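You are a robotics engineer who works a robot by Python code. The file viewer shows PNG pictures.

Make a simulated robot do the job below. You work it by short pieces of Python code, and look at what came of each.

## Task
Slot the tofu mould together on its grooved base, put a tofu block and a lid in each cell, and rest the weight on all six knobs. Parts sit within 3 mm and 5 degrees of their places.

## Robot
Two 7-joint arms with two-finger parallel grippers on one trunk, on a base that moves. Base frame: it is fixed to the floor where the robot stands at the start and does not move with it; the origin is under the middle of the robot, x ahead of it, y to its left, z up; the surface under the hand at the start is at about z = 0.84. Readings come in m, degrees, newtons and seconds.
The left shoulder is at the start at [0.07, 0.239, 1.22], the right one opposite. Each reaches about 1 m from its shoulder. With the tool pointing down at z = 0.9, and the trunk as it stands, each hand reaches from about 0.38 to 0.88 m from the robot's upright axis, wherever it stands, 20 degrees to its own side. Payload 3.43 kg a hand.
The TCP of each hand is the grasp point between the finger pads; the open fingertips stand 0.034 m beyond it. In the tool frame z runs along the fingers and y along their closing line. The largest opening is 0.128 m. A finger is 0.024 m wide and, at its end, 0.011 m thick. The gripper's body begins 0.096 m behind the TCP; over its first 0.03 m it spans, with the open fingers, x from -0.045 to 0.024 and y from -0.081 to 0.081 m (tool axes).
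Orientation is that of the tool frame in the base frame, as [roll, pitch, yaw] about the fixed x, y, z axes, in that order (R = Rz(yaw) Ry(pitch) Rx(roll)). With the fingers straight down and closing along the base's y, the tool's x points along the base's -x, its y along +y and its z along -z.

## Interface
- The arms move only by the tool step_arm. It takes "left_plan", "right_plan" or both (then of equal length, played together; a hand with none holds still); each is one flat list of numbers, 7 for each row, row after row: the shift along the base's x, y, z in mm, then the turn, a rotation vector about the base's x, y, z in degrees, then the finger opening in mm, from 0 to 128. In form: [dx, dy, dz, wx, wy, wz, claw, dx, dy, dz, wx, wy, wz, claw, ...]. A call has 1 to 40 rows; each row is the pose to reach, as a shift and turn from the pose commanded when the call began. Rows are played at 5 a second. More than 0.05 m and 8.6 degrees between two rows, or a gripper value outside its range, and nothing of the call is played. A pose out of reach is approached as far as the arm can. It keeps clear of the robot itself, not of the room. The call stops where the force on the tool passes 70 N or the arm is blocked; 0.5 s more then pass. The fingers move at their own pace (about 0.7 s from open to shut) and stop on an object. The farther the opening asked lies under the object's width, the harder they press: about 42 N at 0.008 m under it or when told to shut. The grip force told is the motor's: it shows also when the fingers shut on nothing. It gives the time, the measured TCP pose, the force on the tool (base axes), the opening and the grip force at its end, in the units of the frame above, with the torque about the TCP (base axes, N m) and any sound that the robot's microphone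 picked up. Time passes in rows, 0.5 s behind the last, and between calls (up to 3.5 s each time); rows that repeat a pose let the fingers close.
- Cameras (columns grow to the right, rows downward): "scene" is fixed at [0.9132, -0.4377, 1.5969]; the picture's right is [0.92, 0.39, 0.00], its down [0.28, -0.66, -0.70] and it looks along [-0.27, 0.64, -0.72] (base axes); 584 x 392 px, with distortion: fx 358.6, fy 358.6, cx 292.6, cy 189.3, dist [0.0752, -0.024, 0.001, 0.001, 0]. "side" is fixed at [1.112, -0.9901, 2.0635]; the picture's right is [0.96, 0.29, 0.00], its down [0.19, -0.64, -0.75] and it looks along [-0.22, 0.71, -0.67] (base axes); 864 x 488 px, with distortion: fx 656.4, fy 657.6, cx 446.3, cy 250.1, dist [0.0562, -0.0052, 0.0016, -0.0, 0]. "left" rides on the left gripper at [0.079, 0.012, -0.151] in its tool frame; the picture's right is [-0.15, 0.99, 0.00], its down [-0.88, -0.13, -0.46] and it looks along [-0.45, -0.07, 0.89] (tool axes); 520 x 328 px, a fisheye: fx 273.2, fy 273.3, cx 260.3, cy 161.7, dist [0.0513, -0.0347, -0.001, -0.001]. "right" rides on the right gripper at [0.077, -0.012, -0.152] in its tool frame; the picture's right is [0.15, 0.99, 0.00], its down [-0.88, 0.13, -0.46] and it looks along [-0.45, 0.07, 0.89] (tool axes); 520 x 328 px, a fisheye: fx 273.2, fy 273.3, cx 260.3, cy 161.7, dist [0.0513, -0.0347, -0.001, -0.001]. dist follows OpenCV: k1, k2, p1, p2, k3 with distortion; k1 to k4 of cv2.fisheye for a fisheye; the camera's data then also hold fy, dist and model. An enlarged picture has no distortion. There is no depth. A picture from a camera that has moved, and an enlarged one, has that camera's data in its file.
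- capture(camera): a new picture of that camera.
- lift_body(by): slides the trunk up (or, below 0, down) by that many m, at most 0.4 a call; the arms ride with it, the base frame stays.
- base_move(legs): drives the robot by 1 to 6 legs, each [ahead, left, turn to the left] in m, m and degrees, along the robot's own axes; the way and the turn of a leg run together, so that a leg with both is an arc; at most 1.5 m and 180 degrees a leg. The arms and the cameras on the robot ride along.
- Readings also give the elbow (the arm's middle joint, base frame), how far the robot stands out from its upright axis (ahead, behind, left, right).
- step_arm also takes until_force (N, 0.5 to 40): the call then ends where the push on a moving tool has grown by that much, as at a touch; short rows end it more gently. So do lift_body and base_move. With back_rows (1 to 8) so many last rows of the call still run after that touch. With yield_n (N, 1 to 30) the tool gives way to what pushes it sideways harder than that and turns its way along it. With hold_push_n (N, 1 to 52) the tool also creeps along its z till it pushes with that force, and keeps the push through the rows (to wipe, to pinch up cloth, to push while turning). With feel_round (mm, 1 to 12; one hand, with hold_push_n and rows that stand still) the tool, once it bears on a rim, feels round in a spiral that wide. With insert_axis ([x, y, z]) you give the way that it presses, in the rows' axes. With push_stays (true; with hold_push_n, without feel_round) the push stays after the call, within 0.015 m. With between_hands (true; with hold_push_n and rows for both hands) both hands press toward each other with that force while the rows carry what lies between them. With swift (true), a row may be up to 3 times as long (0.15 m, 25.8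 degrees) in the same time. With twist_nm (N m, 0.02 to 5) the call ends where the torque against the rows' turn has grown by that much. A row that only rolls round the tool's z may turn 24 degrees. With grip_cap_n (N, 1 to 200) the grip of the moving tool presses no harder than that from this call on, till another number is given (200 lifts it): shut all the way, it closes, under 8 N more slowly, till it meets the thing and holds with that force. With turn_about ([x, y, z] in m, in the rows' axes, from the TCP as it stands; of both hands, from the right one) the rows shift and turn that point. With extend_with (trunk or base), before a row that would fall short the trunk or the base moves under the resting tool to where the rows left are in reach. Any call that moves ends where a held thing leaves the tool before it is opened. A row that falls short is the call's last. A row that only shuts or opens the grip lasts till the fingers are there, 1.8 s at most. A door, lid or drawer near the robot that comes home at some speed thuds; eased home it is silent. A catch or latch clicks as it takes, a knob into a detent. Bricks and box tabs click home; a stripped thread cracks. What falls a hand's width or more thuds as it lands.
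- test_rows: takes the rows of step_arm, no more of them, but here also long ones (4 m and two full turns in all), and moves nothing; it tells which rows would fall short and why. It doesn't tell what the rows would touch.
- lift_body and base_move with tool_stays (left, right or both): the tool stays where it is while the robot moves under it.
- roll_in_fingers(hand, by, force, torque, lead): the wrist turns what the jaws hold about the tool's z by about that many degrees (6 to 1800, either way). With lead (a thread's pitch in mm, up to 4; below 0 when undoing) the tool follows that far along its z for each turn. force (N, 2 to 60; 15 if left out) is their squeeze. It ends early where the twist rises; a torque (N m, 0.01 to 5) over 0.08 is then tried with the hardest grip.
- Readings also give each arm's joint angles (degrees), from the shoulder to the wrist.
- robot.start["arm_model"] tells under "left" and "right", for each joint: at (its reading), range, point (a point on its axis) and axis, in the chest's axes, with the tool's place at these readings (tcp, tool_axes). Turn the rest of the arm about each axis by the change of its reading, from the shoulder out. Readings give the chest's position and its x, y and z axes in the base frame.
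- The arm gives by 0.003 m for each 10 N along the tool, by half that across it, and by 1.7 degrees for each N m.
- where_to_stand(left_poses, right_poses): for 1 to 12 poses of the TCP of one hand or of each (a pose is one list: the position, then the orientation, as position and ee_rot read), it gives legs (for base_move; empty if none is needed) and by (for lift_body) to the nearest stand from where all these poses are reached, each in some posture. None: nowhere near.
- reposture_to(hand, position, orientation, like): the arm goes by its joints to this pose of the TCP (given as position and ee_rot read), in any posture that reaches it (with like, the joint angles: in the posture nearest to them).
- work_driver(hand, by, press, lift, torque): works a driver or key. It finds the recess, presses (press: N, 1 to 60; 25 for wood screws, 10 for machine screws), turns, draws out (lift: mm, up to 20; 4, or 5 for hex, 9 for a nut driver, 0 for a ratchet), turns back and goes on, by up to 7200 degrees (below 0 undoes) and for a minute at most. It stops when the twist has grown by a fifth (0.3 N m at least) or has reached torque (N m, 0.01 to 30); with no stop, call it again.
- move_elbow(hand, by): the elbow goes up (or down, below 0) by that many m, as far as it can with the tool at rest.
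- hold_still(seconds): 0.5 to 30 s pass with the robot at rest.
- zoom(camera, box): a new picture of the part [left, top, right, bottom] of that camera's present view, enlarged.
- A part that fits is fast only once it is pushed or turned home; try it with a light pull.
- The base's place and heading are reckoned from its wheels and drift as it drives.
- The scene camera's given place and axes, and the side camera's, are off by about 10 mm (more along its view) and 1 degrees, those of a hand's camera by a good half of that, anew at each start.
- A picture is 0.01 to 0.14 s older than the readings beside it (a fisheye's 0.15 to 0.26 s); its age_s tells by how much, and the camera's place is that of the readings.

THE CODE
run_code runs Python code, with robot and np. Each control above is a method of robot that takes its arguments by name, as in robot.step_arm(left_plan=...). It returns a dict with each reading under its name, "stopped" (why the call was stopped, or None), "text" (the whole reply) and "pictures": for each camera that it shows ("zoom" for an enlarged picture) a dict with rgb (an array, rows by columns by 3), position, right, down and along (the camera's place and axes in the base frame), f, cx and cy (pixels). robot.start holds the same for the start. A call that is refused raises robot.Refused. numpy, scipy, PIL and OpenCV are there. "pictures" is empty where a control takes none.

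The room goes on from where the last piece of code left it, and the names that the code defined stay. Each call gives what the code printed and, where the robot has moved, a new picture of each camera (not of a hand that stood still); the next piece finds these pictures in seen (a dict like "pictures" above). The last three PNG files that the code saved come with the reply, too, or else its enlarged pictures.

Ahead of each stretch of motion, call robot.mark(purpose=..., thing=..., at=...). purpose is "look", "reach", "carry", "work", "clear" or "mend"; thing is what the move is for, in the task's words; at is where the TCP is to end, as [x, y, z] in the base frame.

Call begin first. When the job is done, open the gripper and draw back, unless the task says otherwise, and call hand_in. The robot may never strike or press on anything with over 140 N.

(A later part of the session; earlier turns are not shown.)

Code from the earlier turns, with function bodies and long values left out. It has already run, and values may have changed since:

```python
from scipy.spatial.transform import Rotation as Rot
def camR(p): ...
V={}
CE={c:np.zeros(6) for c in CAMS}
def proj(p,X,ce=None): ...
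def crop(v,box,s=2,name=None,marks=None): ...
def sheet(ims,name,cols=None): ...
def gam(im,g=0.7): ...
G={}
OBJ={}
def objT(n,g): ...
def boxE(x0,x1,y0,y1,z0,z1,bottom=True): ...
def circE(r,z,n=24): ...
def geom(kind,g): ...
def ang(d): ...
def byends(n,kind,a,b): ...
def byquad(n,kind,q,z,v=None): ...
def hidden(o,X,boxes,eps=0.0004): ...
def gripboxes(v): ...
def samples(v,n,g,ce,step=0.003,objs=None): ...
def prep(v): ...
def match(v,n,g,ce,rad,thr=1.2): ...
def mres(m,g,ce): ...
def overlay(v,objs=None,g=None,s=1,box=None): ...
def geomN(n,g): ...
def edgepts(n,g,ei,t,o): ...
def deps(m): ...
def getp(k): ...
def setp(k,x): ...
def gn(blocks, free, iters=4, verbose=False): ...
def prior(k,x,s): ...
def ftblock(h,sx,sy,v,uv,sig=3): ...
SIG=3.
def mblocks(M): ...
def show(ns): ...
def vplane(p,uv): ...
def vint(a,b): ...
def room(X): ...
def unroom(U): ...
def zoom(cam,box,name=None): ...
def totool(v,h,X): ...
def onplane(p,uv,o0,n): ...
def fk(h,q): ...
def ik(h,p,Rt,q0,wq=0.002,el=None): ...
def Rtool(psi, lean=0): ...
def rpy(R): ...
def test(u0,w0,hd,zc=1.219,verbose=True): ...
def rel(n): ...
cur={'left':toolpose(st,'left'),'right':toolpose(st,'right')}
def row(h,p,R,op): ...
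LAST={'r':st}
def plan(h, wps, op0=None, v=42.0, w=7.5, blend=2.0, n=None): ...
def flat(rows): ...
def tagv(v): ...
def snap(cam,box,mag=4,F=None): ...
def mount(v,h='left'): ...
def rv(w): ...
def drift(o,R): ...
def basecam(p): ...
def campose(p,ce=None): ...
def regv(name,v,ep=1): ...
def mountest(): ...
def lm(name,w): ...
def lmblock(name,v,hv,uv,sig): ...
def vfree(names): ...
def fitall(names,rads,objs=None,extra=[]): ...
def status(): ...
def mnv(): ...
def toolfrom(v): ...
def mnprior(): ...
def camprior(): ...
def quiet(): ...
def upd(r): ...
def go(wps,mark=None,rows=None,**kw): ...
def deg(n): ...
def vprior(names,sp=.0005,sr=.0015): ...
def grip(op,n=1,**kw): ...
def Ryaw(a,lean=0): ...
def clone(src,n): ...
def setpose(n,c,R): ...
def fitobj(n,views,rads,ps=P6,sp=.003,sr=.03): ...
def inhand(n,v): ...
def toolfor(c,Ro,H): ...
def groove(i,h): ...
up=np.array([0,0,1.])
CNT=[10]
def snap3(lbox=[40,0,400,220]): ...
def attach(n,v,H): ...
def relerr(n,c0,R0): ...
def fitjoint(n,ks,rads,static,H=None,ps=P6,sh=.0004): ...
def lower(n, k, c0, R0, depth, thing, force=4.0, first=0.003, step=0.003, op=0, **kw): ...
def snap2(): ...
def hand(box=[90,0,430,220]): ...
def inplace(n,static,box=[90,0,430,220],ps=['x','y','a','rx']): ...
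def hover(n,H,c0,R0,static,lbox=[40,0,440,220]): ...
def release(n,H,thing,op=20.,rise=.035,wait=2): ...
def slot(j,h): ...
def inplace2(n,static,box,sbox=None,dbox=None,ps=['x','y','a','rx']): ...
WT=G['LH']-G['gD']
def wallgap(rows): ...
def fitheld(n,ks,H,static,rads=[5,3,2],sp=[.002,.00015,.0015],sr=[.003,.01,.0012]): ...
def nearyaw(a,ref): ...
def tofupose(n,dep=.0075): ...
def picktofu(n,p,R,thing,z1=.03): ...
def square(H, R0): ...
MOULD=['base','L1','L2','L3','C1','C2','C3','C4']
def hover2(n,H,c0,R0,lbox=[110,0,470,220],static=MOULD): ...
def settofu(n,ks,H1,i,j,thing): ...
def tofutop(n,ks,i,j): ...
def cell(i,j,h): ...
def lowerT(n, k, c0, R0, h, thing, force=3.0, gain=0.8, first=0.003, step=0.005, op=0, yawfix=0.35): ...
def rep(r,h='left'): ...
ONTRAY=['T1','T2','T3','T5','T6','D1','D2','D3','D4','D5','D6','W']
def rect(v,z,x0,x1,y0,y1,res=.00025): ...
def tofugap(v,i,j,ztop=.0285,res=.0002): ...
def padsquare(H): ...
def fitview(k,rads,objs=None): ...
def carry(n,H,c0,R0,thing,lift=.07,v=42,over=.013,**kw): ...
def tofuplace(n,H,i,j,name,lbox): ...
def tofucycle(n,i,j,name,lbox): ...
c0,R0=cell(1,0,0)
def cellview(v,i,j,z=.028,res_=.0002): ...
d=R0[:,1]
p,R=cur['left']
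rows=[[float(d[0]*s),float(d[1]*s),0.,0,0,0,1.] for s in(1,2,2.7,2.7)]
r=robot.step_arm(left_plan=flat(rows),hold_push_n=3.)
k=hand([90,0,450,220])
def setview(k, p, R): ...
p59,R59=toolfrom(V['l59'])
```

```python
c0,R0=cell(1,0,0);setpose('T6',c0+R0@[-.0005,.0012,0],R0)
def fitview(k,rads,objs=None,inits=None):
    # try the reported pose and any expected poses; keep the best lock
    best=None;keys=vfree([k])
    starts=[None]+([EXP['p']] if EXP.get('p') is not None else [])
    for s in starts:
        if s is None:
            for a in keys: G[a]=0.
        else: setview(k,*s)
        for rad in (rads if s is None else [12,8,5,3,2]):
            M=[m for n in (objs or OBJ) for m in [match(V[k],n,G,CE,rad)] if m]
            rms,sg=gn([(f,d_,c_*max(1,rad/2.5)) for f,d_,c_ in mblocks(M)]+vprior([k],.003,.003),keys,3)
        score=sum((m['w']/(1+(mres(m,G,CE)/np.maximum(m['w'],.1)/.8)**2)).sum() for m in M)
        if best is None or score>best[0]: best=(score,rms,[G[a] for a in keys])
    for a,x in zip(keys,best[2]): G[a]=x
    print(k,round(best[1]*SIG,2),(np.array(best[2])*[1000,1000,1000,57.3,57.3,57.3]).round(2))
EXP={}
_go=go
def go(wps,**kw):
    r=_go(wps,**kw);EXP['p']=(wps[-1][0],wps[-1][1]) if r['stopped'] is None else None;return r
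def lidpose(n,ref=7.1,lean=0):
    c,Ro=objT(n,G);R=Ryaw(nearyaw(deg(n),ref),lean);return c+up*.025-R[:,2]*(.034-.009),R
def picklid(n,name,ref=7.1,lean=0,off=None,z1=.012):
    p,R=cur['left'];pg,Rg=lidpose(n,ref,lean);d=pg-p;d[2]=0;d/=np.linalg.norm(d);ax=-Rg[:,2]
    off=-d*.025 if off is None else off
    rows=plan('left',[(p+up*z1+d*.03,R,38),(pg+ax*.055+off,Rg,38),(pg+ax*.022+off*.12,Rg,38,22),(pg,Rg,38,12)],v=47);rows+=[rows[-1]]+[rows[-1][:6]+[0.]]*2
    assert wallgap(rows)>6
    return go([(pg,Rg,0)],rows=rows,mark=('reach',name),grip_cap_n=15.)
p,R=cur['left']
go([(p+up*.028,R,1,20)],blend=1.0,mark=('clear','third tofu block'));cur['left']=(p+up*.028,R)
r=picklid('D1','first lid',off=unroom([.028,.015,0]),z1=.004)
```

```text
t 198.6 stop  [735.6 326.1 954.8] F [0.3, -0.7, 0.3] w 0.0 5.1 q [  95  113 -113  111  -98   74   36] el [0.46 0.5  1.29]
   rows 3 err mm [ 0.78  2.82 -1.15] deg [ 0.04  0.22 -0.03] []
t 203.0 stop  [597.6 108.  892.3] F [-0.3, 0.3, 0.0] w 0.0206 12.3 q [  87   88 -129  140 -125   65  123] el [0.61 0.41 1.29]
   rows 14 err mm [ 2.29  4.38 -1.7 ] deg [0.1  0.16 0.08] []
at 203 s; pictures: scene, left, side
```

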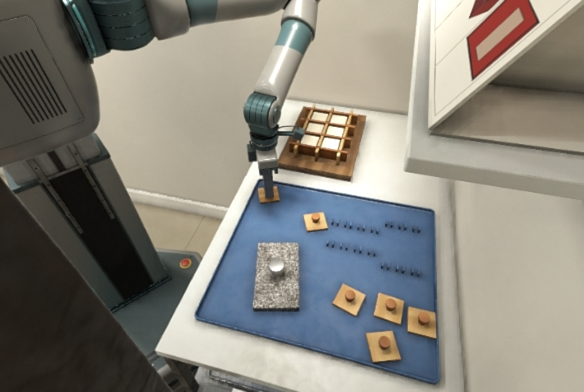

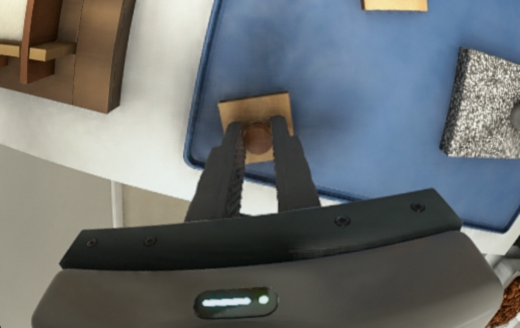

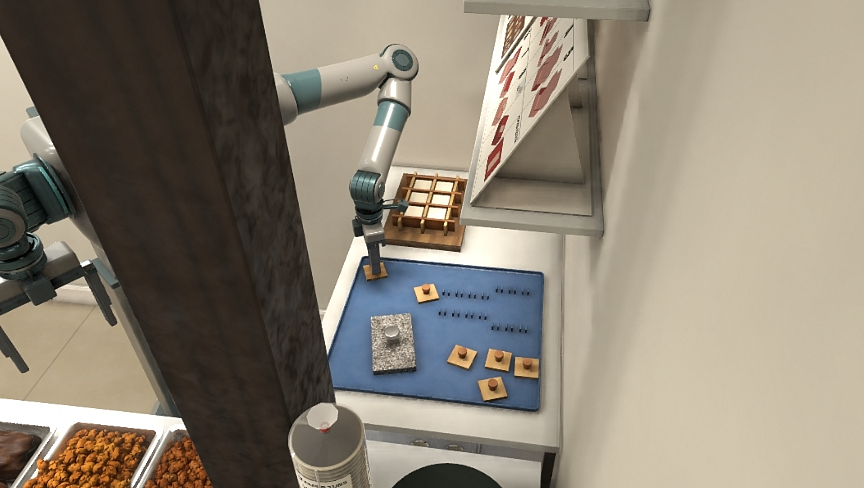

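```python
def lidhover(n,i,j,name,lbox,off=None,ref=None):
    ONTRAY.remove(n);quiet()
    k,H=inplace(n,ONTRAY+MOULD,[20,0,500,220],['x','y','a']);assert abs(H[0][1])<.002
    c0,R0=cell(i,j,WT+.0045)
    if ref is None: H,q=square(H,R0)
    else: H=min([(H[0],H[1]@rv([0,0,q*np.pi/2])) for q in range(4)],key=lambda h:Rot.from_matrix((R0@h[1].T)@Ryaw(ref).T).magnitude())
    p,R=cur['left'];pt,Rt=toolfor(c0,R0,H);d=pt-p;d[2]=0;d/=np.linalg.norm(d);off=d*.02 if off is None else off
    rows=plan('left',[(p+up*.025+off*.15,R,0,18),(p+up*.07+off,R,0,30),(pt+up*.014-d*.018,Rt,0),(pt+up*.007,Rt,0,20),(pt,Rt,0,8)]);assert wallgap(rows)>6
    r=go([(pt,Rt,0)],rows=rows,hold=2,mark=('carry',name+' to its cell'));assert r['stopped'] is None and r['left_grip_width']>.018
    ks=snap3(lbox);attach(n,ks[0],H);fitview(ks[0],[18,12,6,3,2],MOULD+PLACED);attach(n,ks[0],H)
    print('by in-hand pose',*[a.round(2) for a in relerr(n,*cell(i,j,0))])
    H1=fitheld(n,ks,H,MOULD+PLACED,[6,3,2],sp=[.001,.0005,.001],sr=[.008,.02,.015]);print('by pictures',*[a.round(2) for a in relerr(n,*cell(i,j,0))]);return ks,H1
PLACED=[]
ks,H1=lidhover('D1',0,2,'first lid',[110,0,480,220],off=unroom([.035,.025,0]))
v=V[ks[0]];u_=proj(v,cell(0,2,.04)[0])[0];sheet([overlay(v,MOULD+['D1'],s=1.1,box=[u_[0]-260,u_[1]-220,u_[0]+260,u_[1]+160]),overlay(V[ks[1]],['D1'],s=2,box=[200,20,440,220])],'a.png')
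```

```text
l61 0.53 [-2.27 -3.06  0.17 -0.04  0.03  0.06]
 fit D1 rms 0.49 n [74] sd [0.15 0.19 0.45]
 in hand [-0.47 -0.04 48.54] [179.86   0.16   0.11]
t 206.6 stop  [671.8 457.6 952.7] F [0.4, 0.6, -0.1] w 0.0206 12.4 q [  87  126 -110  105  -94   68   16] el [0.37 0.52 1.32]
   rows 17 err mm [1.71 2.59 0.6 ] deg [-0.18  0.05 -0.04] []
l62 0.62 [-0.8  -3.38 -0.19  0.32  0.18  0.02]
by in-hand pose [-0.08  0.37 41.62] [ 0.16  0.19 -0.02]
 rms 0.58 in hand [-0.28 -0.01 48.44] [179.8    0.29   0.27] [0.52, 0.3, 0.44, 0.56, 0.55, 0.52, 0.35, 1.34, 0.68, 0.79, 0.86]
by pictures [ 0.14  0.4  41.66] [ 0.08  0.07 -0.19]
at 207 s; pictures: scene, left, side, q.png, a.png
```

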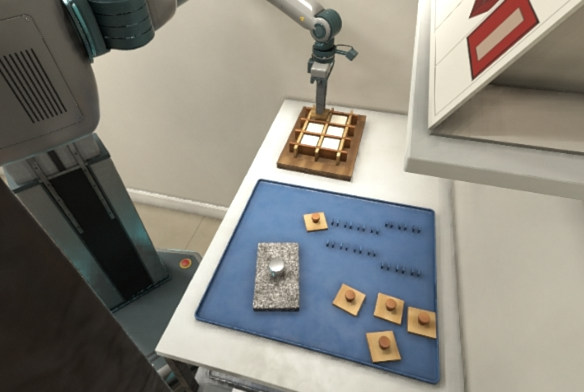

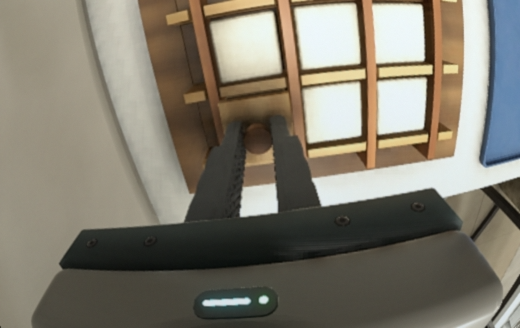

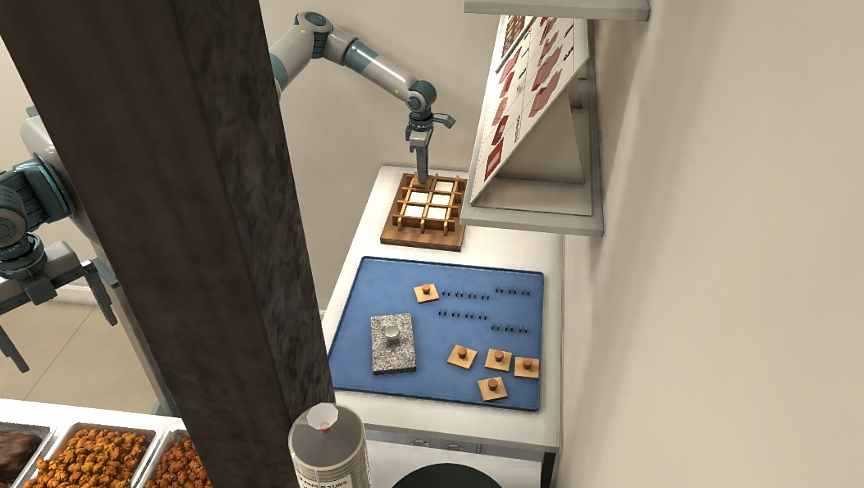

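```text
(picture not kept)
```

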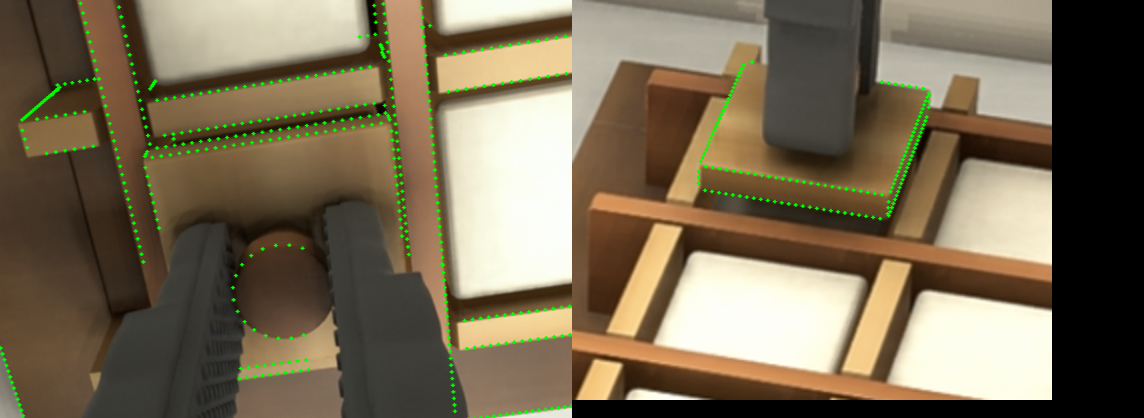

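```python
def lidset(n,ks,H1,i,j,name,bias=(0,-.0004),rise=.026):
    c0,R0=cell(i,j,0)
    r=lowerT(n,ks[0],c0+R0@[bias[0],bias[1],0],R0,.0265,name+' down onto the tofu',force=2.5,gain=1.,first=.0012,step=.003,yawfix=.5)
    k2=snap2();out=[]
    for h in(.030,.0365):
        setpose(n,c0+up*h,R0)
        for rad in(5,3,2):
            M=[m for kk in k2 for m in [match(V[kk],n,G,CE,rad)] if m]
            gn(mblocks(M)+[prior(n+'.x',c0[0],.002),prior(n+'.y',c0[1],.001),prior(n+'.dz',c0[2]+h-G['zt'],.002),prior(n+'.a',G['base.a'],.02)],[n+'.'+a for a in('x','y','dz','a')],3)
        out.append((sum((m['w']/(1+(mres(m,G,CE)/np.maximum(m['w'],.1)/.6)**2)).sum() for m in M),objT(n,G)))
    setpose(n,*max(out,key=lambda a:a[0])[1]);e,er=relerr(n,c0,R0);print('scores',[round(a[0]) for a in out],'lid',e.round(2),er.round(2))
    u_=proj(V[k2[0]],c0+up*.04)[0];crop(V[k2[0]],[u_[0]-100,u_[1]-80,u_[0]+100,u_[1]+70],2.2).save('a.png')
    assert r['stopped'] and e[2]<32.5
    p,R=toolfor(*objT(n,G),H1);cur['left']=(p,cur['left'][1])
    release(None,None,name,op=36.,rise=rise,wait=2);PLACED.append(n)
lidset('D1',ks,H1,0,2,'first lid')
```

```text
t 208.3 stop stopped in row 6 (left hand): the force  [673.4 456.5 941.9] F [-0.6, 0.4, 0.6] w 0.0206 12.1 q [  87  126 -111  105  -95   67   17] el [0.37 0.52 1.31]
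   rows 6 err mm [3.14 1.47 3.69] deg [-0.23 -0.21  0.02] []
   went down by 10.8 of 15.2
scores [103, 55] lid [ 0.62  0.11 30.62] [ 0.    0.   -0.19]
t 210.0 stop  [673.8 456.  968.1] F [-0.1, -0.4, 0.4] w 0.0356 0.0 q [  85  126 -107  106  -93   70   17] el [0.36 0.52 1.33]
   rows 5 err mm [ 0.91  0.63 -0.73] deg [-0.3  -0.12  0.02] []
at 210 s; pictures: scene, left, side, a.png
```

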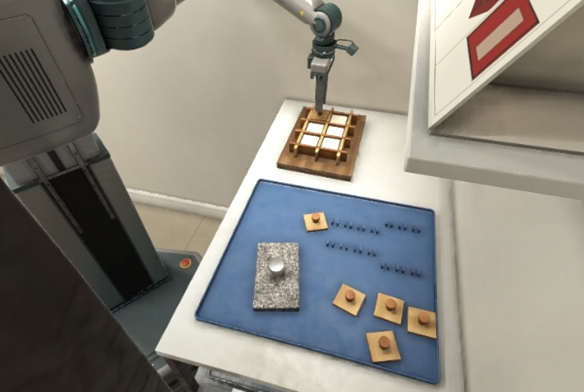

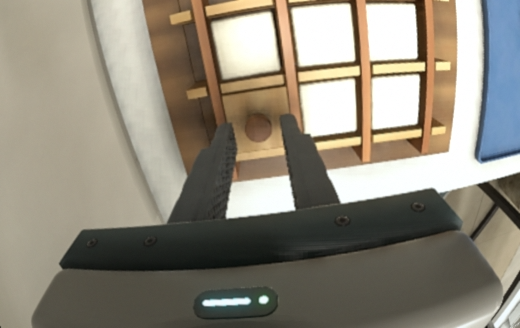

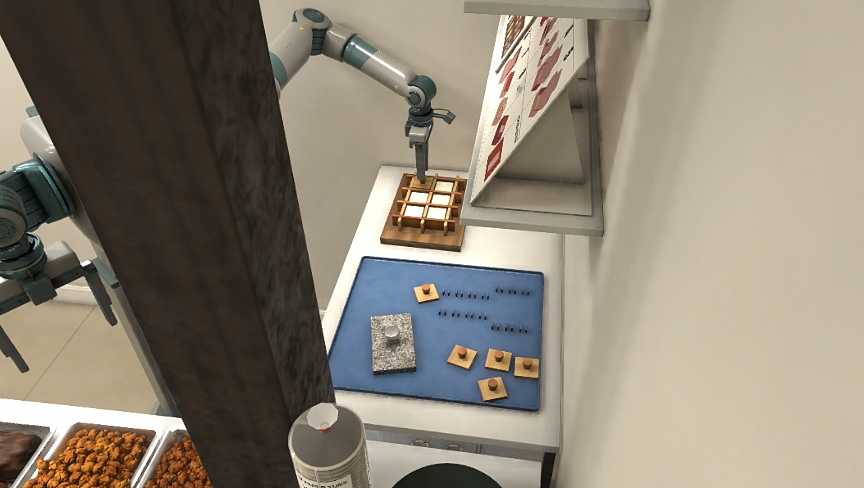

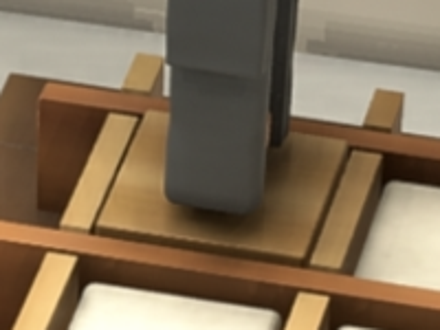

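```python
def lidcycle(n,i,j,name,lbox,ref=7.1,lean=0,pref=None):
    quiet();r=picklid(n,name,ref,lean,z1=.004);assert .019<r['left_grip_width']<.023
    ks,H1=lidhover(n,i,j,name,lbox,ref=pref);e,er=relerr(n,*cell(i,j,0));LAST['lid']=(ks,H1);assert abs(e[:2]).max()<4.5 and abs(er).max()<3
    lidset(n,ks,H1,i,j,name,bias=(-.0003,-.0003))
lidcycle('D2',1,2,'second lid',[110,0,480,220])
```

```text
t 215.0 stop  [746.   43.4 892.3] F [0.0, -0.1, 0.3] w 0.0206 12.1 q [  81   76 -111  116 -107   64  106] el [0.67 0.34 1.29]
   rows 18 err mm [-0.12  1.48 -0.89] deg [ 0.05 -0.07  0.14] []
l64 0.57 [ 0.24 -1.62 -0.05 -0.11 -0.07  0.01]
 fit D2 rms 0.47 n [72] sd [0.16 0.19 0.52]
 in hand [-0.32 -0.03 49.04] [-179.89   -0.08    0.08]
t 218.7 stop  [737.7 455.9 953.2] F [-0.2, 0.9, 0.2] w 0.0206 11.3 q [  89  118 -109   96  -92   70   15] el [0.42 0.51 1.31]
   rows 18 err mm [2.12 2.64 0.38] deg [ 0.15 -0.17 -0.01] []
l65 0.61 [-1.42 -2.78  0.88  0.19  0.1  -0.  ]
by in-hand pose [ 0.2   0.93 42.36] [ 0.35 -0.09 -0.01]
 rms 0.48 in hand [-0.48  0.02 49.32] [-179.84    0.04    0.27] [0.51, 0.36, 0.44, 0.28, 0.28, 0.24, 0.24, 0.27, 0.47, 0.55, 0.53, 0.23]
by pictures [ 0.16  0.99 42.09] [ 0.24 -0.28 -0.23]
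t 220.5 stop stopped in row 6 (left hand): the force  [735.8 453.8 941.9] F [0.2, 0.6, 1.1] w 0.0206 12.2 q [  88  118 -111   96  -92   68   15] el [0.43 0.51 1.31]
   rows 6 err mm [0.91 1.92 4.66] deg [-0.06 -0.08 -0.02] []
   went down by 11.3 of 15.6
scores [108, 72] lid [-0.56  0.17 30.28] [ 0.   0.  -0.2]
t 222.1 stop  [737.7 454.2 967.8] F [0.1, 0.1, 0.4] w 0.0355 0.1 q [  87  119 -106   97  -91   71   15] el [0.42 0.51 1.31]
   rows 5 err mm [1.3  0.84 0.62] deg [-0.05 -0.06 -0.04] []
at 222 s; pictures: scene, left, side, q.png, a.png
```

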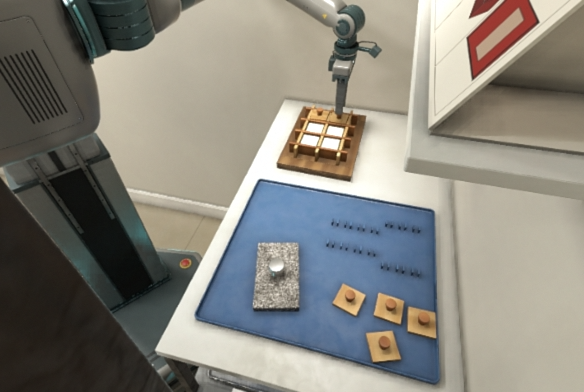

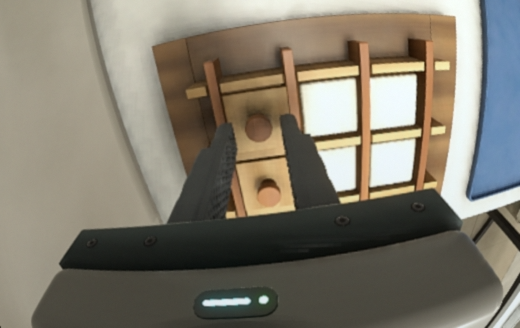

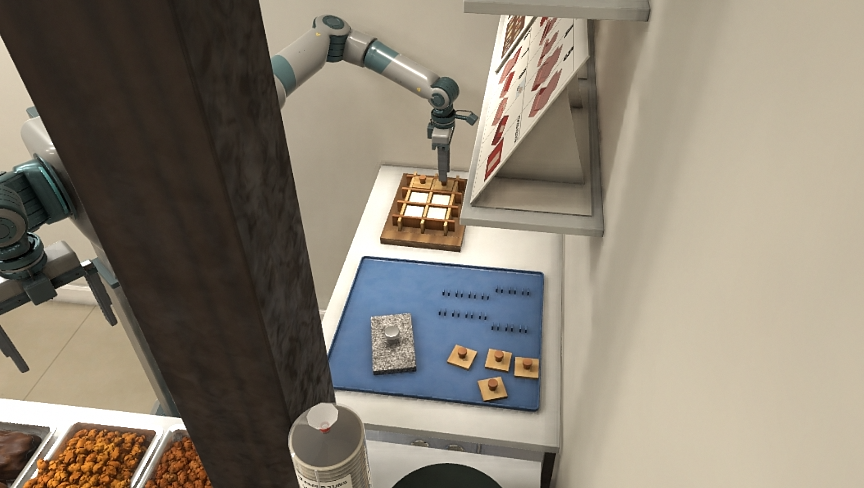

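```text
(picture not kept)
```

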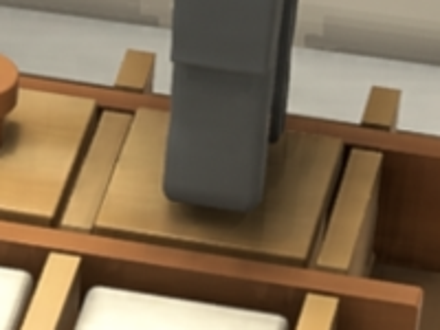

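```python
lidcycle('D3',0,1,'third lid',[70,0,450,220])
```

```text
t 228.0 stop  [ 863.4 -153.6  895.7] F [0.4, -0.1, -0.4] w 0.0206 12.3 q [  80   48 -103   82  -94   69   58] el [0.74 0.14 1.26]
   rows 22 err mm [-0.33 -0.72  1.25] deg [-0.05  0.04  0.01] []
l67 0.5 [ 0.3  -0.88 -0.97 -0.05  0.02  0.01]
 fit D3 rms 0.45 n [72] sd [0.13 0.19 0.45]
 in hand [-0.62 -0.16 50.3 ] [-179.89    0.04    0.15]
t 232.5 stop  [669.8 390.5 953.4] F [-0.2, -0.4, 0.2] w 0.0206 12.4 q [  84  123 -110  114  -97   66   29] el [0.39 0.52 1.33]
   rows 22 err mm [2.18 2.7  0.13] deg [-0.07 -0.18 -0.28] []
l68 0.57 [-2.13 -2.97 -0.23  0.13  0.05 -0.  ]
by in-hand pose [-0.33  0.48 40.93] [ 0.07 -0.15 -0.29]
 rms 0.54 in hand [-0.6  -0.11 50.35] [-179.81    0.03    0.21] [0.3, 0.27, 0.23, 0.57, 0.35, 0.59, 0.47, 0.38, 1.19, 0.42, 0.79, 0.41, 1.35]
by pictures [-0.31  0.45 40.92] [ 0.12 -0.15 -0.33]
t 234.2 stop stopped in row 6 (left hand): the force  [670.6 390.7 944.8] F [-0.3, -0.6, -0.4] w 0.0206 12.2 q [  84  122 -111  114  -98   64   29] el [0.39 0.52 1.33]
   rows 6 err mm [1.28 1.66 5.37] deg [-0.08  0.06 -0.05] []
   went down by 8.6 of 14.4
scores [89, 89] lid [ 0.94 -0.16 36.09] [ 0.    0.   -0.41]
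Traceback (most recent call last):
  File "code91", line 1, in <module>
    lidcycle('D3',0,1,'third lid',[70,0,450,220])
    ~~~~~~~~^^^^^^^^^^^^^^^^^^^^^^^^^^^^^^^^^^^^^
  File "code90", line 5, in lidcycle
    lidset(n,ks,H1,i,j,name,bias=(-.0003,-.0003))
    ~~~~~~^^^^^^^^^^^^^^^^^^^^^^^^^^^^^^^^^^^^^^^
  File "code89", line 14, in lidset
    assert r['stopped'] and e[2]<32.5
           ^^^^^^^^^^^^^^^^^^^^^^^^^^
AssertionError
at 234 s; pictures: scene, left, side, q.png, a.png
```

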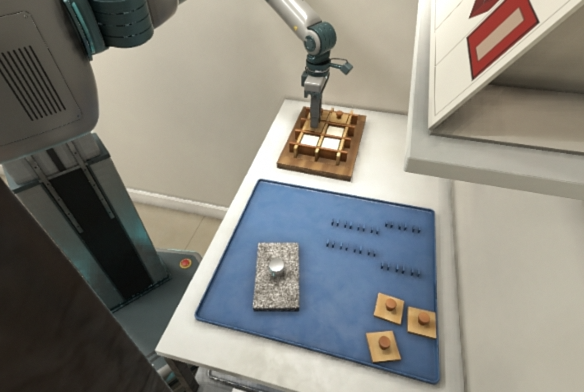

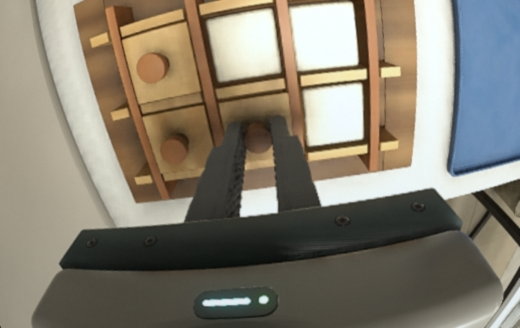

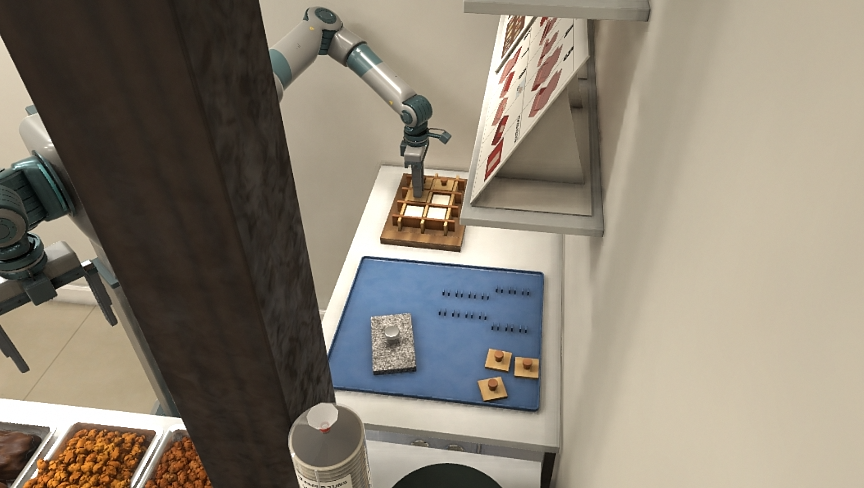

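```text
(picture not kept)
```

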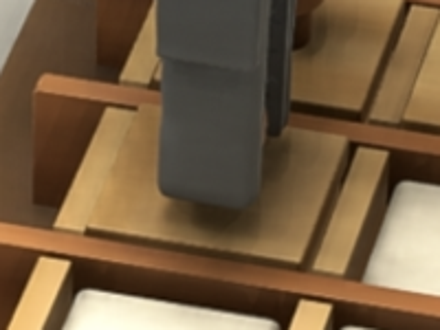

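```python
ks,H1=LAST['lid'];pe,Re=cur['left'];EXP['p']=(pe+up*.004,Re)
k=hand([70,0,450,220]);fitview(k,[18,12,6,3,2],MOULD+PLACED);attach('D3',k,H1);e,er=relerr('D3',*cell(0,1,0));print(e.round(2),er.round(2))
k2=['sc%d'%(CNT[0]-1),'sd%d'%(CNT[0]-1)];u_=proj(V[k2[0]],cell(0,1,.04)[0])[0]
overlay(V[k2[0]],['D3'],s=2.6,box=[u_[0]-100,u_[1]-80,u_[0]+100,u_[1]+70]).save('a.png')
```

```text
l70 0.58 [-2.02 -2.8  -0.33  0.18 -0.06  0.08]
[-1.19 -0.7  31.46] [ 0.21 -0.16 -0.31]
at 234 s; pictures: a.png
```

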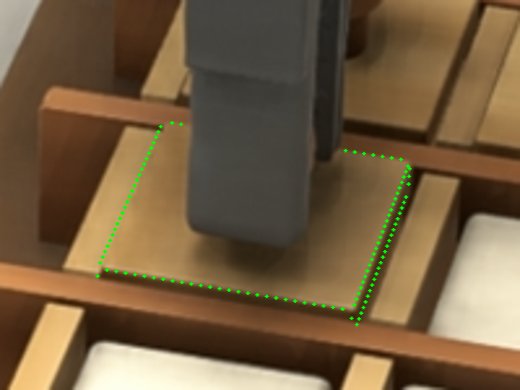

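```python
cur['left']=toolfrom(V[k]);release(None,None,'third lid',op=36.,rise=.026,wait=2);PLACED.append('D3');G['D3.dz']-=.001
def lidset(n,ks,H1,i,j,name,lbox,bias=(0,-.0003),rise=.026):
    c0,R0=cell(i,j,0)
    r=lowerT(n,ks[0],c0+R0@[bias[0],bias[1],0],R0,.0265,name+' down onto the tofu',force=2.5,gain=1.,first=.0012,step=.003,yawfix=.5)
    pe,Re=cur['left'];EXP['p']=(pe+up*.005,Re)
    k=hand(lbox);fitview(k,[18,12,6,3,2],MOULD+PLACED);attach(n,k,H1);e,er=relerr(n,c0,R0);print('lid',e.round(2),er.round(2));cur['left']=toolfrom(V[k])
    assert r['stopped'] and e[2]<33
    G[n+'.dz']-=(e[2]-30.3)/1000
    release(None,None,name,op=36.,rise=rise,wait=2);PLACED.append(n)
def lidcycle(n,i,j,name,lbox,ref=7.1,lean=0,pref=None):
    quiet();r=picklid(n,name,ref,lean,z1=.004);assert .019<r['left_grip_width']<.023
    ks,H1=lidhover(n,i,j,name,lbox,ref=pref);e,er=relerr(n,*cell(i,j,0));LAST['lid']=(ks,H1);assert abs(e[:2]).max()<4.5 and abs(er).max()<3
    lidset(n,ks,H1,i,j,name,lbox)
lidcycle('D4',1,1,'fourth lid',[70,0,450,220])
```

```text
t 235.9 stop  [670.5 391.3 971. ] F [0.4, 1.2, 0.1] w 0.0358 0.1 q [  82  124 -106  115  -96   67   29] el [0.38 0.52 1.34]
   rows 5 err mm [2.48 1.67 1.39] deg [-0.14  0.22 -0.06] []
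t 241.8 stop  [ 951.4 -148.3  893.6] F [1.8, 1.8, 0.9] w 0.0207 12.4 q [  79   42 -102   60  -87   70   50] el [0.75 0.1  1.25]
   rows 22 err mm [1.82 2.98 0.1 ] deg [-0.17  0.17  0.19] []
l71 0.49 [ 0.66 -2.27 -0.7  -0.03 -0.01  0.01]
 fit D4 rms 0.44 n [72] sd [0.12 0.2  0.46]
 in hand [-1.83 -0.12 49.38] [-179.78    0.14    0.32]
t 246.7 stop  [735.6 389.7 952.8] F [0.7, -0.3, 0.0] w 0.0207 12.5 q [  84  115 -108  104  -93   66   26] el [0.45 0.5  1.33]
   rows 22 err mm [-0.69  2.18  0.69] deg [-0.09 -0.02  0.01] []
l72 0.59 [-0.79 -2.29 -0.39  0.09 -0.03 -0.03]
by in-hand pose [-1.65  0.27 41.21] [-0.   -0.06 -0.02]
 rms 0.48 in hand [-1.92 -0.06 49.9 ] [-179.67    0.18    0.45] [0.23, 0.29, 0.23, 0.25, 0.78, 0.38, 0.29, 0.33, 0.97, 0.51, 0.91, 0.73, 0.55, 0.75]
by pictures [-1.64  0.26 40.97] [ 0.   -0.13 -0.18]
t 248.5 stop stopped in row 6 (left hand): the force  [739.9 388.8 942.5] F [0.5, 0.3, 1.5] w 0.0207 12.1 q [  85  114 -110  104  -94   65   27] el [0.45 0.5  1.32]
   rows 6 err mm [2.4  1.8  4.64] deg [0.01 0.   0.11] []
   went down by 10.3 of 14.5
l73 0.55 [-0.55 -3.12 -0.    0.02  0.09 -0.06]
lid [ 1.14 -1.27 31.26] [ 0.05 -0.04 -0.13]
t 250.3 stop  [737.8 388.4 967.9] F [0.2, -0.2, -0.5] w 0.0356 0.0 q [  84  115 -106  105  -92   69   26] el [0.44 0.51 1.33]
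   rows 5 err mm [ 0.54  1.76 -1.45] deg [-0.01  0.03 -0.04] []
at 250 s; pictures: scene, left, side, q.png
```

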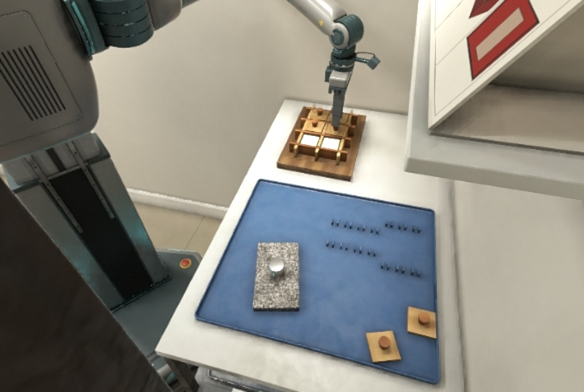

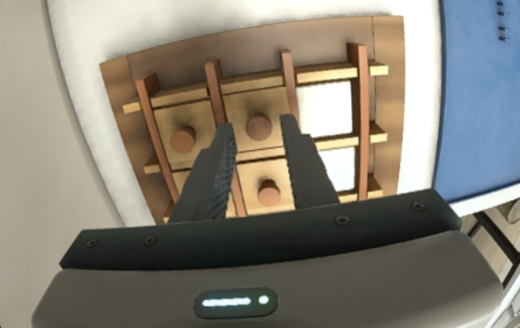

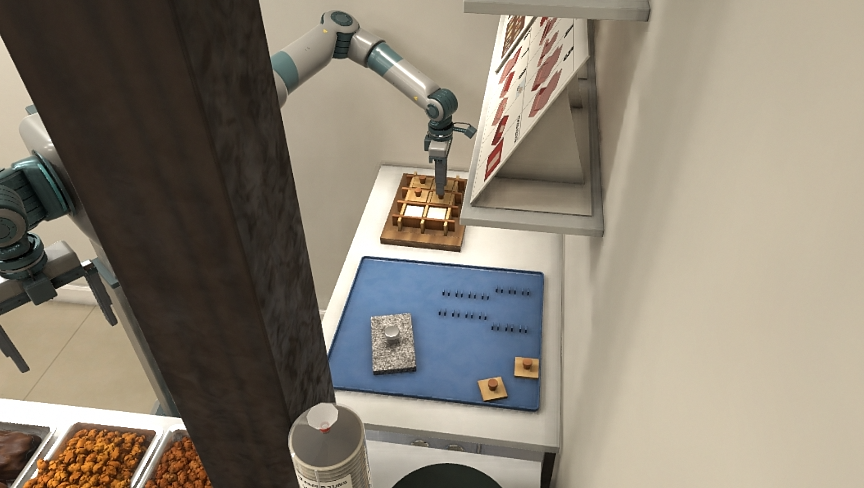

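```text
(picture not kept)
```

```python
_lowerT=lowerT
def lowerT(*a,**k): k['gain']=min(k.get('gain',.8),.75);return _lowerT(*a,**k)
lidcycle('D6',0,0,'fifth lid',[40,0,420,220])
p,R=cur['left']
for ref,lean in((277.1,0),(277.1,4),(187.1,8),(187.1,5)):
    pg,Rg=lidpose('D5',ref,lean);mid=row('left',(p+pg)/2+up*.05,Ryaw((367+ref)/2),38);a=row('left',pg,Rg,38)
    print(ref,lean,np.round(a[3:6]),robot.test_rows(left_plan=mid+a)['text'][:200])
```

```text
t 257.2 stop  [ 943.4 -233.8  893.8] F [0.1, 0.2, 1.0] w 0.0206 11.7 q [ 78  31 -98  49 -89  72  77] el [0.73 0.02 1.24]
   rows 23 err mm [ 1.4   2.25 -0.18] deg [ 0.38 -0.22  0.18] []
l74 0.54 [-0.06 -3.69 -0.85 -0.04 -0.02 -0.  ]
 fit D6 rms 0.43 n [67] sd [0.15 0.19 0.48]
 in hand [ 0.33  0.01 48.96] [179.76  -0.34   0.09]
t 262.6 stop  [666.2 326.4 951.5] F [0.2, 0.3, -0.2] w 0.0206 12.1 q [  82  118 -110  122 -102   65   42] el [0.42 0.51 1.34]
   rows 23 err mm [-0.66  3.88  0.27] deg [ 0.04  0.28 -0.17] []
l75 0.6 [-0.33 -2.28 -1.03  0.17  0.14 -0.02]
by in-hand pose [-2.02  2.35 40.41] [ 0.22  0.4  -0.2 ]
 rms 0.58 in hand [ 0.27  0.06 48.98] [179.86   0.2    0.09] [0.54, 0.27, 0.23, 0.46, 0.49, 0.46, 0.46, 0.59, 0.76, 1.74, 0.52, 0.78, 1.03, 1.0, 1.29]
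by pictures [-2.09  2.29 40.46] [ 0.3  -0.15 -0.21]
t 264.3 stop stopped in row 6 (left hand): the force  [668.6 324.  943.2] F [-0.2, 0.6, 1.0] w 0.0206 11.9 q [  83  117 -112  121 -103   64   43] el [0.43 0.51 1.33]
   rows 6 err mm [1.79 0.62 5.19] deg [-0.26  0.03  0.01] []
   went down by 8.3 of 14.0
l76 0.6 [-1.54 -2.55 -1.28  0.26  0.01  0.01]
lid [-0.52 -0.67 30.43] [ 0.3  -0.15 -0.19]
t 266.0 stop  [666.7 325.9 968.9] F [0.3, 1.1, 0.2] w 0.0359 0.1 q [  82  119 -107  123 -100   68   42] el [0.42 0.51 1.34]
   rows 5 err mm [0.29 3.16 0.52] deg [-0.13 -0.01  0.11] []
277.1 0 [ -0.   0. -88.] every row is in reach
277.1 4 [  3.  -2. -88.] every row is in reach
187.1 8 [  12.    2. -177.] every row is in reach
187.1 5 [   8.    2. -178.] every row is in reach
at 266 s; pictures: scene, left, side, q.png
```

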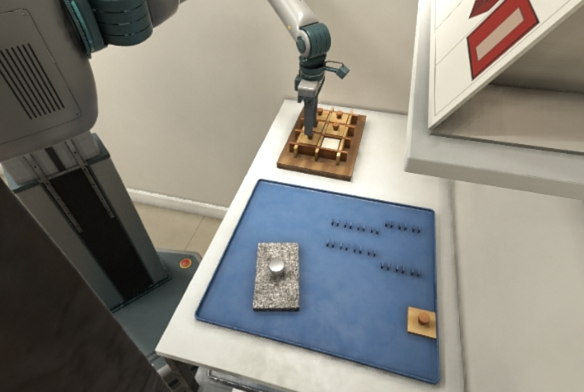

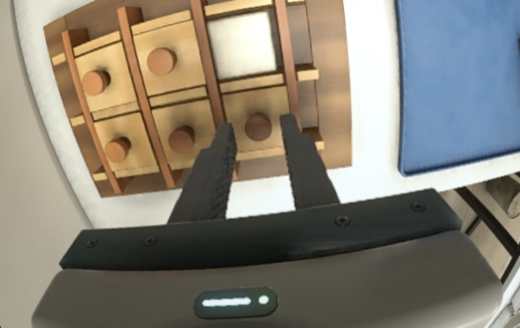

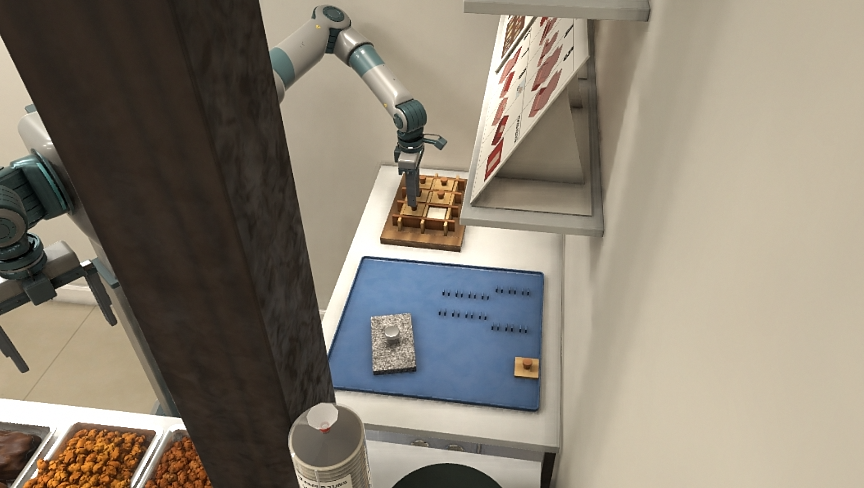

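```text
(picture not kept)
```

```python
ch=np.array(LAST['r']['chest position']);Rc=np.array(LAST['r']['chest axes']).T
Rc=Rot.from_euler('z',-29.55,degrees=True).as_matrix()
for lean in(0,2.5):
    pg,Rg=lidpose('D5',277.1,lean);q,e,pts=ik('left',Rc.T@(pg-ch),Rc.T@Rg,np.array([78,31,-98,49,-89,72,-40.]));print(lean,q.round(0),round(e*1000,1))
_inplace=inplace
def inplace(n,static,box=[90,0,430,220],ps=['x','y','a','rx']):
    k=hand(box);regv('scx',snap('scene',[360,280,457,345],6));regv('sdx',snap('side',[440,325,584,406],6))
    fitobj(n,['scx','sdx'],[8,5,3,2],['x','y','a']);fitview(k,[16,10,5,3,2],['W',n]);fitobj(n,[k,'scx','sdx'],[3,2],['x','y','a','rx','ry','dz'],sp=.001);H=inhand(n,k);cur['left']=toolfrom(V[k])
    print(' in hand',(H[0]*1000).round(2),Rot.from_matrix(H[1]).as_euler('xyz',degrees=True).round(2));return k,H
G['D5.x']-=.0008
lidcycle('D5',1,0,'sixth lid',[70,0,450,220],ref=277.1,lean=1.5,pref=277.1)
inplace=_inplace
```

```text
0 [ 75.  21. -94.  10. -83.  74. -63.] 3.3
2.5 [ 75.  27. -95.  23. -86.  71. -55.] 0.0
t 271.9 stop  [1017.2 -162.3  895.4] F [-1.4, 0.0, 2.2] w 0.0207 12.0 q [ 76  29 -97  27 -83  72 -54] el [0.73 0.   1.23]
   rows 22 err mm [0.68 0.76 0.43] deg [-0.25  0.76  0.15] []
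 fit D5 rms 0.5 n [97, 109] sd [0.13 0.15 0.37]
l77 0.63 [ 1.34  0.5   0.37 -0.17 -0.03 -0.01]
 fit D5 rms 0.41 n [75, 95, 109] sd [0.15 0.19 0.32 0.49 0.67 0.38]
 in hand [-0.34  0.9  50.13] [-179.32   -1.84  -89.07]
t 276.4 stop  [732.8 324.4 952.9] F [0.0, -0.4, 0.7] w 0.0207 12.3 q [  81  112 -107  113  -98   64  -50] el [0.47 0.5  1.33]
   rows 22 err mm [-1.16  2.05 -1.65] deg [ 0.39 -0.05  0.15] []
l78 0.54 [-0.77 -1.94  0.29  0.06 -0.05 -0.02]
by in-hand pose [-1.93  0.73 39.69] [ 0.45 -0.1   0.12]
 rms 0.55 in hand [-0.24  0.63 49.36] [-179.91   -1.96  -88.97] [1.1, 0.49, 0.33, 0.28, 0.63, 0.78, 0.34, 0.72, 0.05, 0.27, 0.92, 1.3, 0.71]
by pictures [-1.65  0.65 40.52] [-0.17  0.02  0.03]
t 278.1 stop stopped in row 6 (left hand): the force  [734.5 323.1 944.7] F [0.4, -0.3, -0.6] w 0.0207 11.7 q [  83  111 -110  112  -99   63  -49] el [0.47 0.5  1.33]
   rows 6 err mm [0.47 1.52 5.03] deg [-0.06  0.08 -0.02] []
   went down by 8.2 of 14.0
l79 0.55 [-0.09 -1.95 -0.55  0.13 -0.13  0.01]
lid [ 0.11 -0.09 31.18] [-0.11 -0.04  0.03]
t 280.0 stop  [733.7 322.7 969.2] F [0.3, 0.6, -0.2] w 0.0357 0.1 q [  83  113 -106  114  -98   67  -50] el [0.46 0.5  1.33]
   rows 5 err mm [-0.36  1.5   1.46] deg [ 0.05 -0.17  0.06] []
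at 280 s; pictures: scene, left, side, q.png
```

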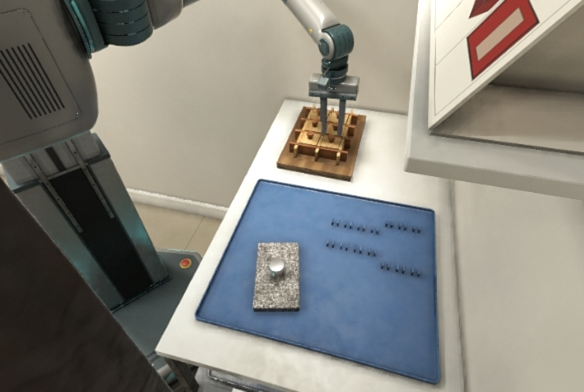

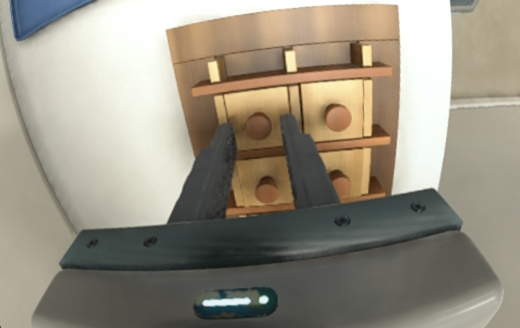

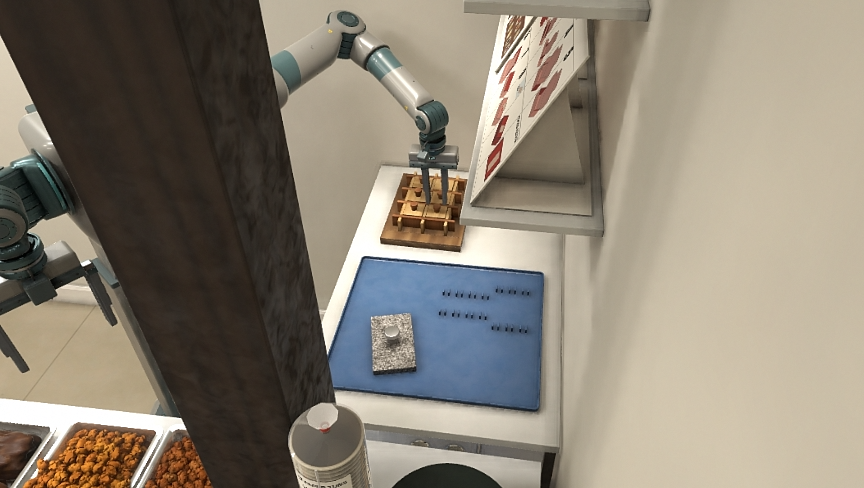

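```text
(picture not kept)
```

```python
p,R=cur['left'];c,Ro=objT('W',G);Rg=Ryaw(deg('W')+180);pg=c+up*(.027+.034);d=pg-p;d[2]=0;d/=np.linalg.norm(d)
rows=plan('left',[(p+up*.004+d*.03,R,58),(pg+up*.06-d*.025,Rg,58),(pg+up*.03,Rg,58,22),(pg,Rg,58,14)],v=47);rows+=[rows[-1]]+[rows[-1][:6]+[0.]]*2
r=go([(pg,Rg,0)],rows=rows,mark=('reach','weight'),grip_cap_n=200.)
```

```text
t 284.2 stop  [ 694.3 -137.   906.9] F [1.3, 0.4, -0.2] w 0.0356 42.1 q [  78   53 -104  115 -108   72   28] el [0.73 0.18 1.26]
   rows 19 err mm [0.05 0.53 1.33] deg [ 0.04 -0.36 -0.34] []
at 284 s; pictures: scene, left, side
```

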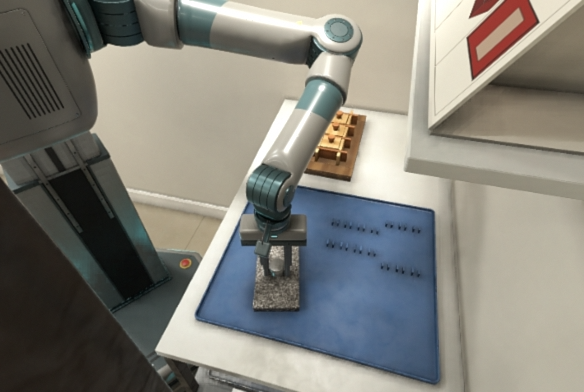

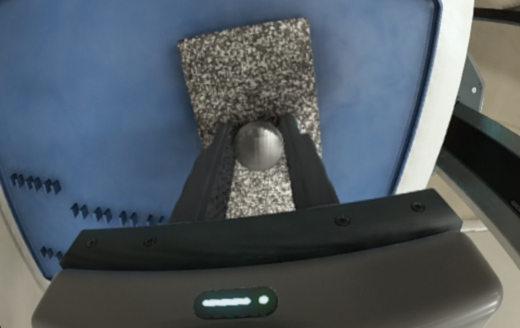

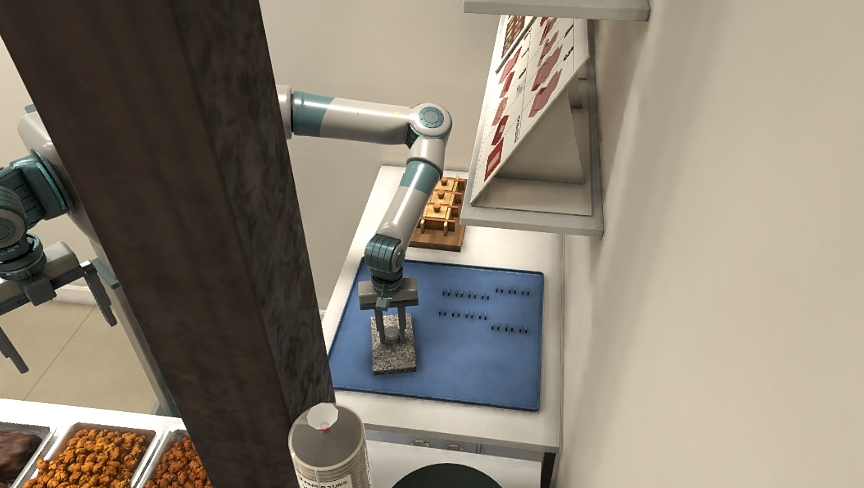

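```python
k2=snap2()
CELLS={'D1':(0,2),'D2':(1,2),'D3':(0,1),'D4':(1,1),'D6':(0,0),'D5':(1,0)}
for n,(i,j) in CELLS.items():
    c0,R0=cell(i,j,0.0303);setpose(n,c0,R0)
    for rad in(5,3,2):
        M=[m for kk in k2 for m in [match(V[kk],n,G,CE,rad)] if m]
        gn(mblocks(M)+[prior(n+'.x',c0[0],.002),prior(n+'.y',c0[1],.002),prior(n+'.dz',c0[2]-G['zt'],.0004),prior(n+'.a',G['base.a'],.02)],[n+'.'+a for a in('x','y','dz','a')],3)
    print(n,*[a.round(1) for a in relerr(n,*cell(i,j,0))])
overlay(V[k2[0]],list(CELLS),s=2,box=[110,30,580,400]).save('a.png')
k=hand([20,0,500,220]);fitview(k,[16,10,5,3,2],['W']+MOULD);cur['left']=toolfrom(V[k]);H=inhand('W',k);print((H[0]*1000).round(2),Rot.from_matrix(H[1]).as_euler('xyz',degrees=True).round(2))
overlay(V[k],['W'],s=.35).save('b.png')
```

```text
D1 [-1.5 -0.  30.3] [ 0.  0. -0.]
D2 [-0.7  0.3 30.3] [ 0.   0.  -0.2]
D3 [ 0.4  0.  30.3] [ 0.   0.  -0.2]
D4 [ 0.9  0.2 30.3] [ 0.  0. -0.]
D6 [ 0.3  0.1 30.3] [ 0.   0.  -0.3]
D5 [ 0.2  1.1 30.4] [0.  0.  0.2]
l81 0.53 [ 0.84 -3.24  0.47 -0.04 -0.   -0.01]
[-3.02  0.08 62.74] [-179.66    0.09  179.65]
at 284 s; pictures: a.png, b.png
```

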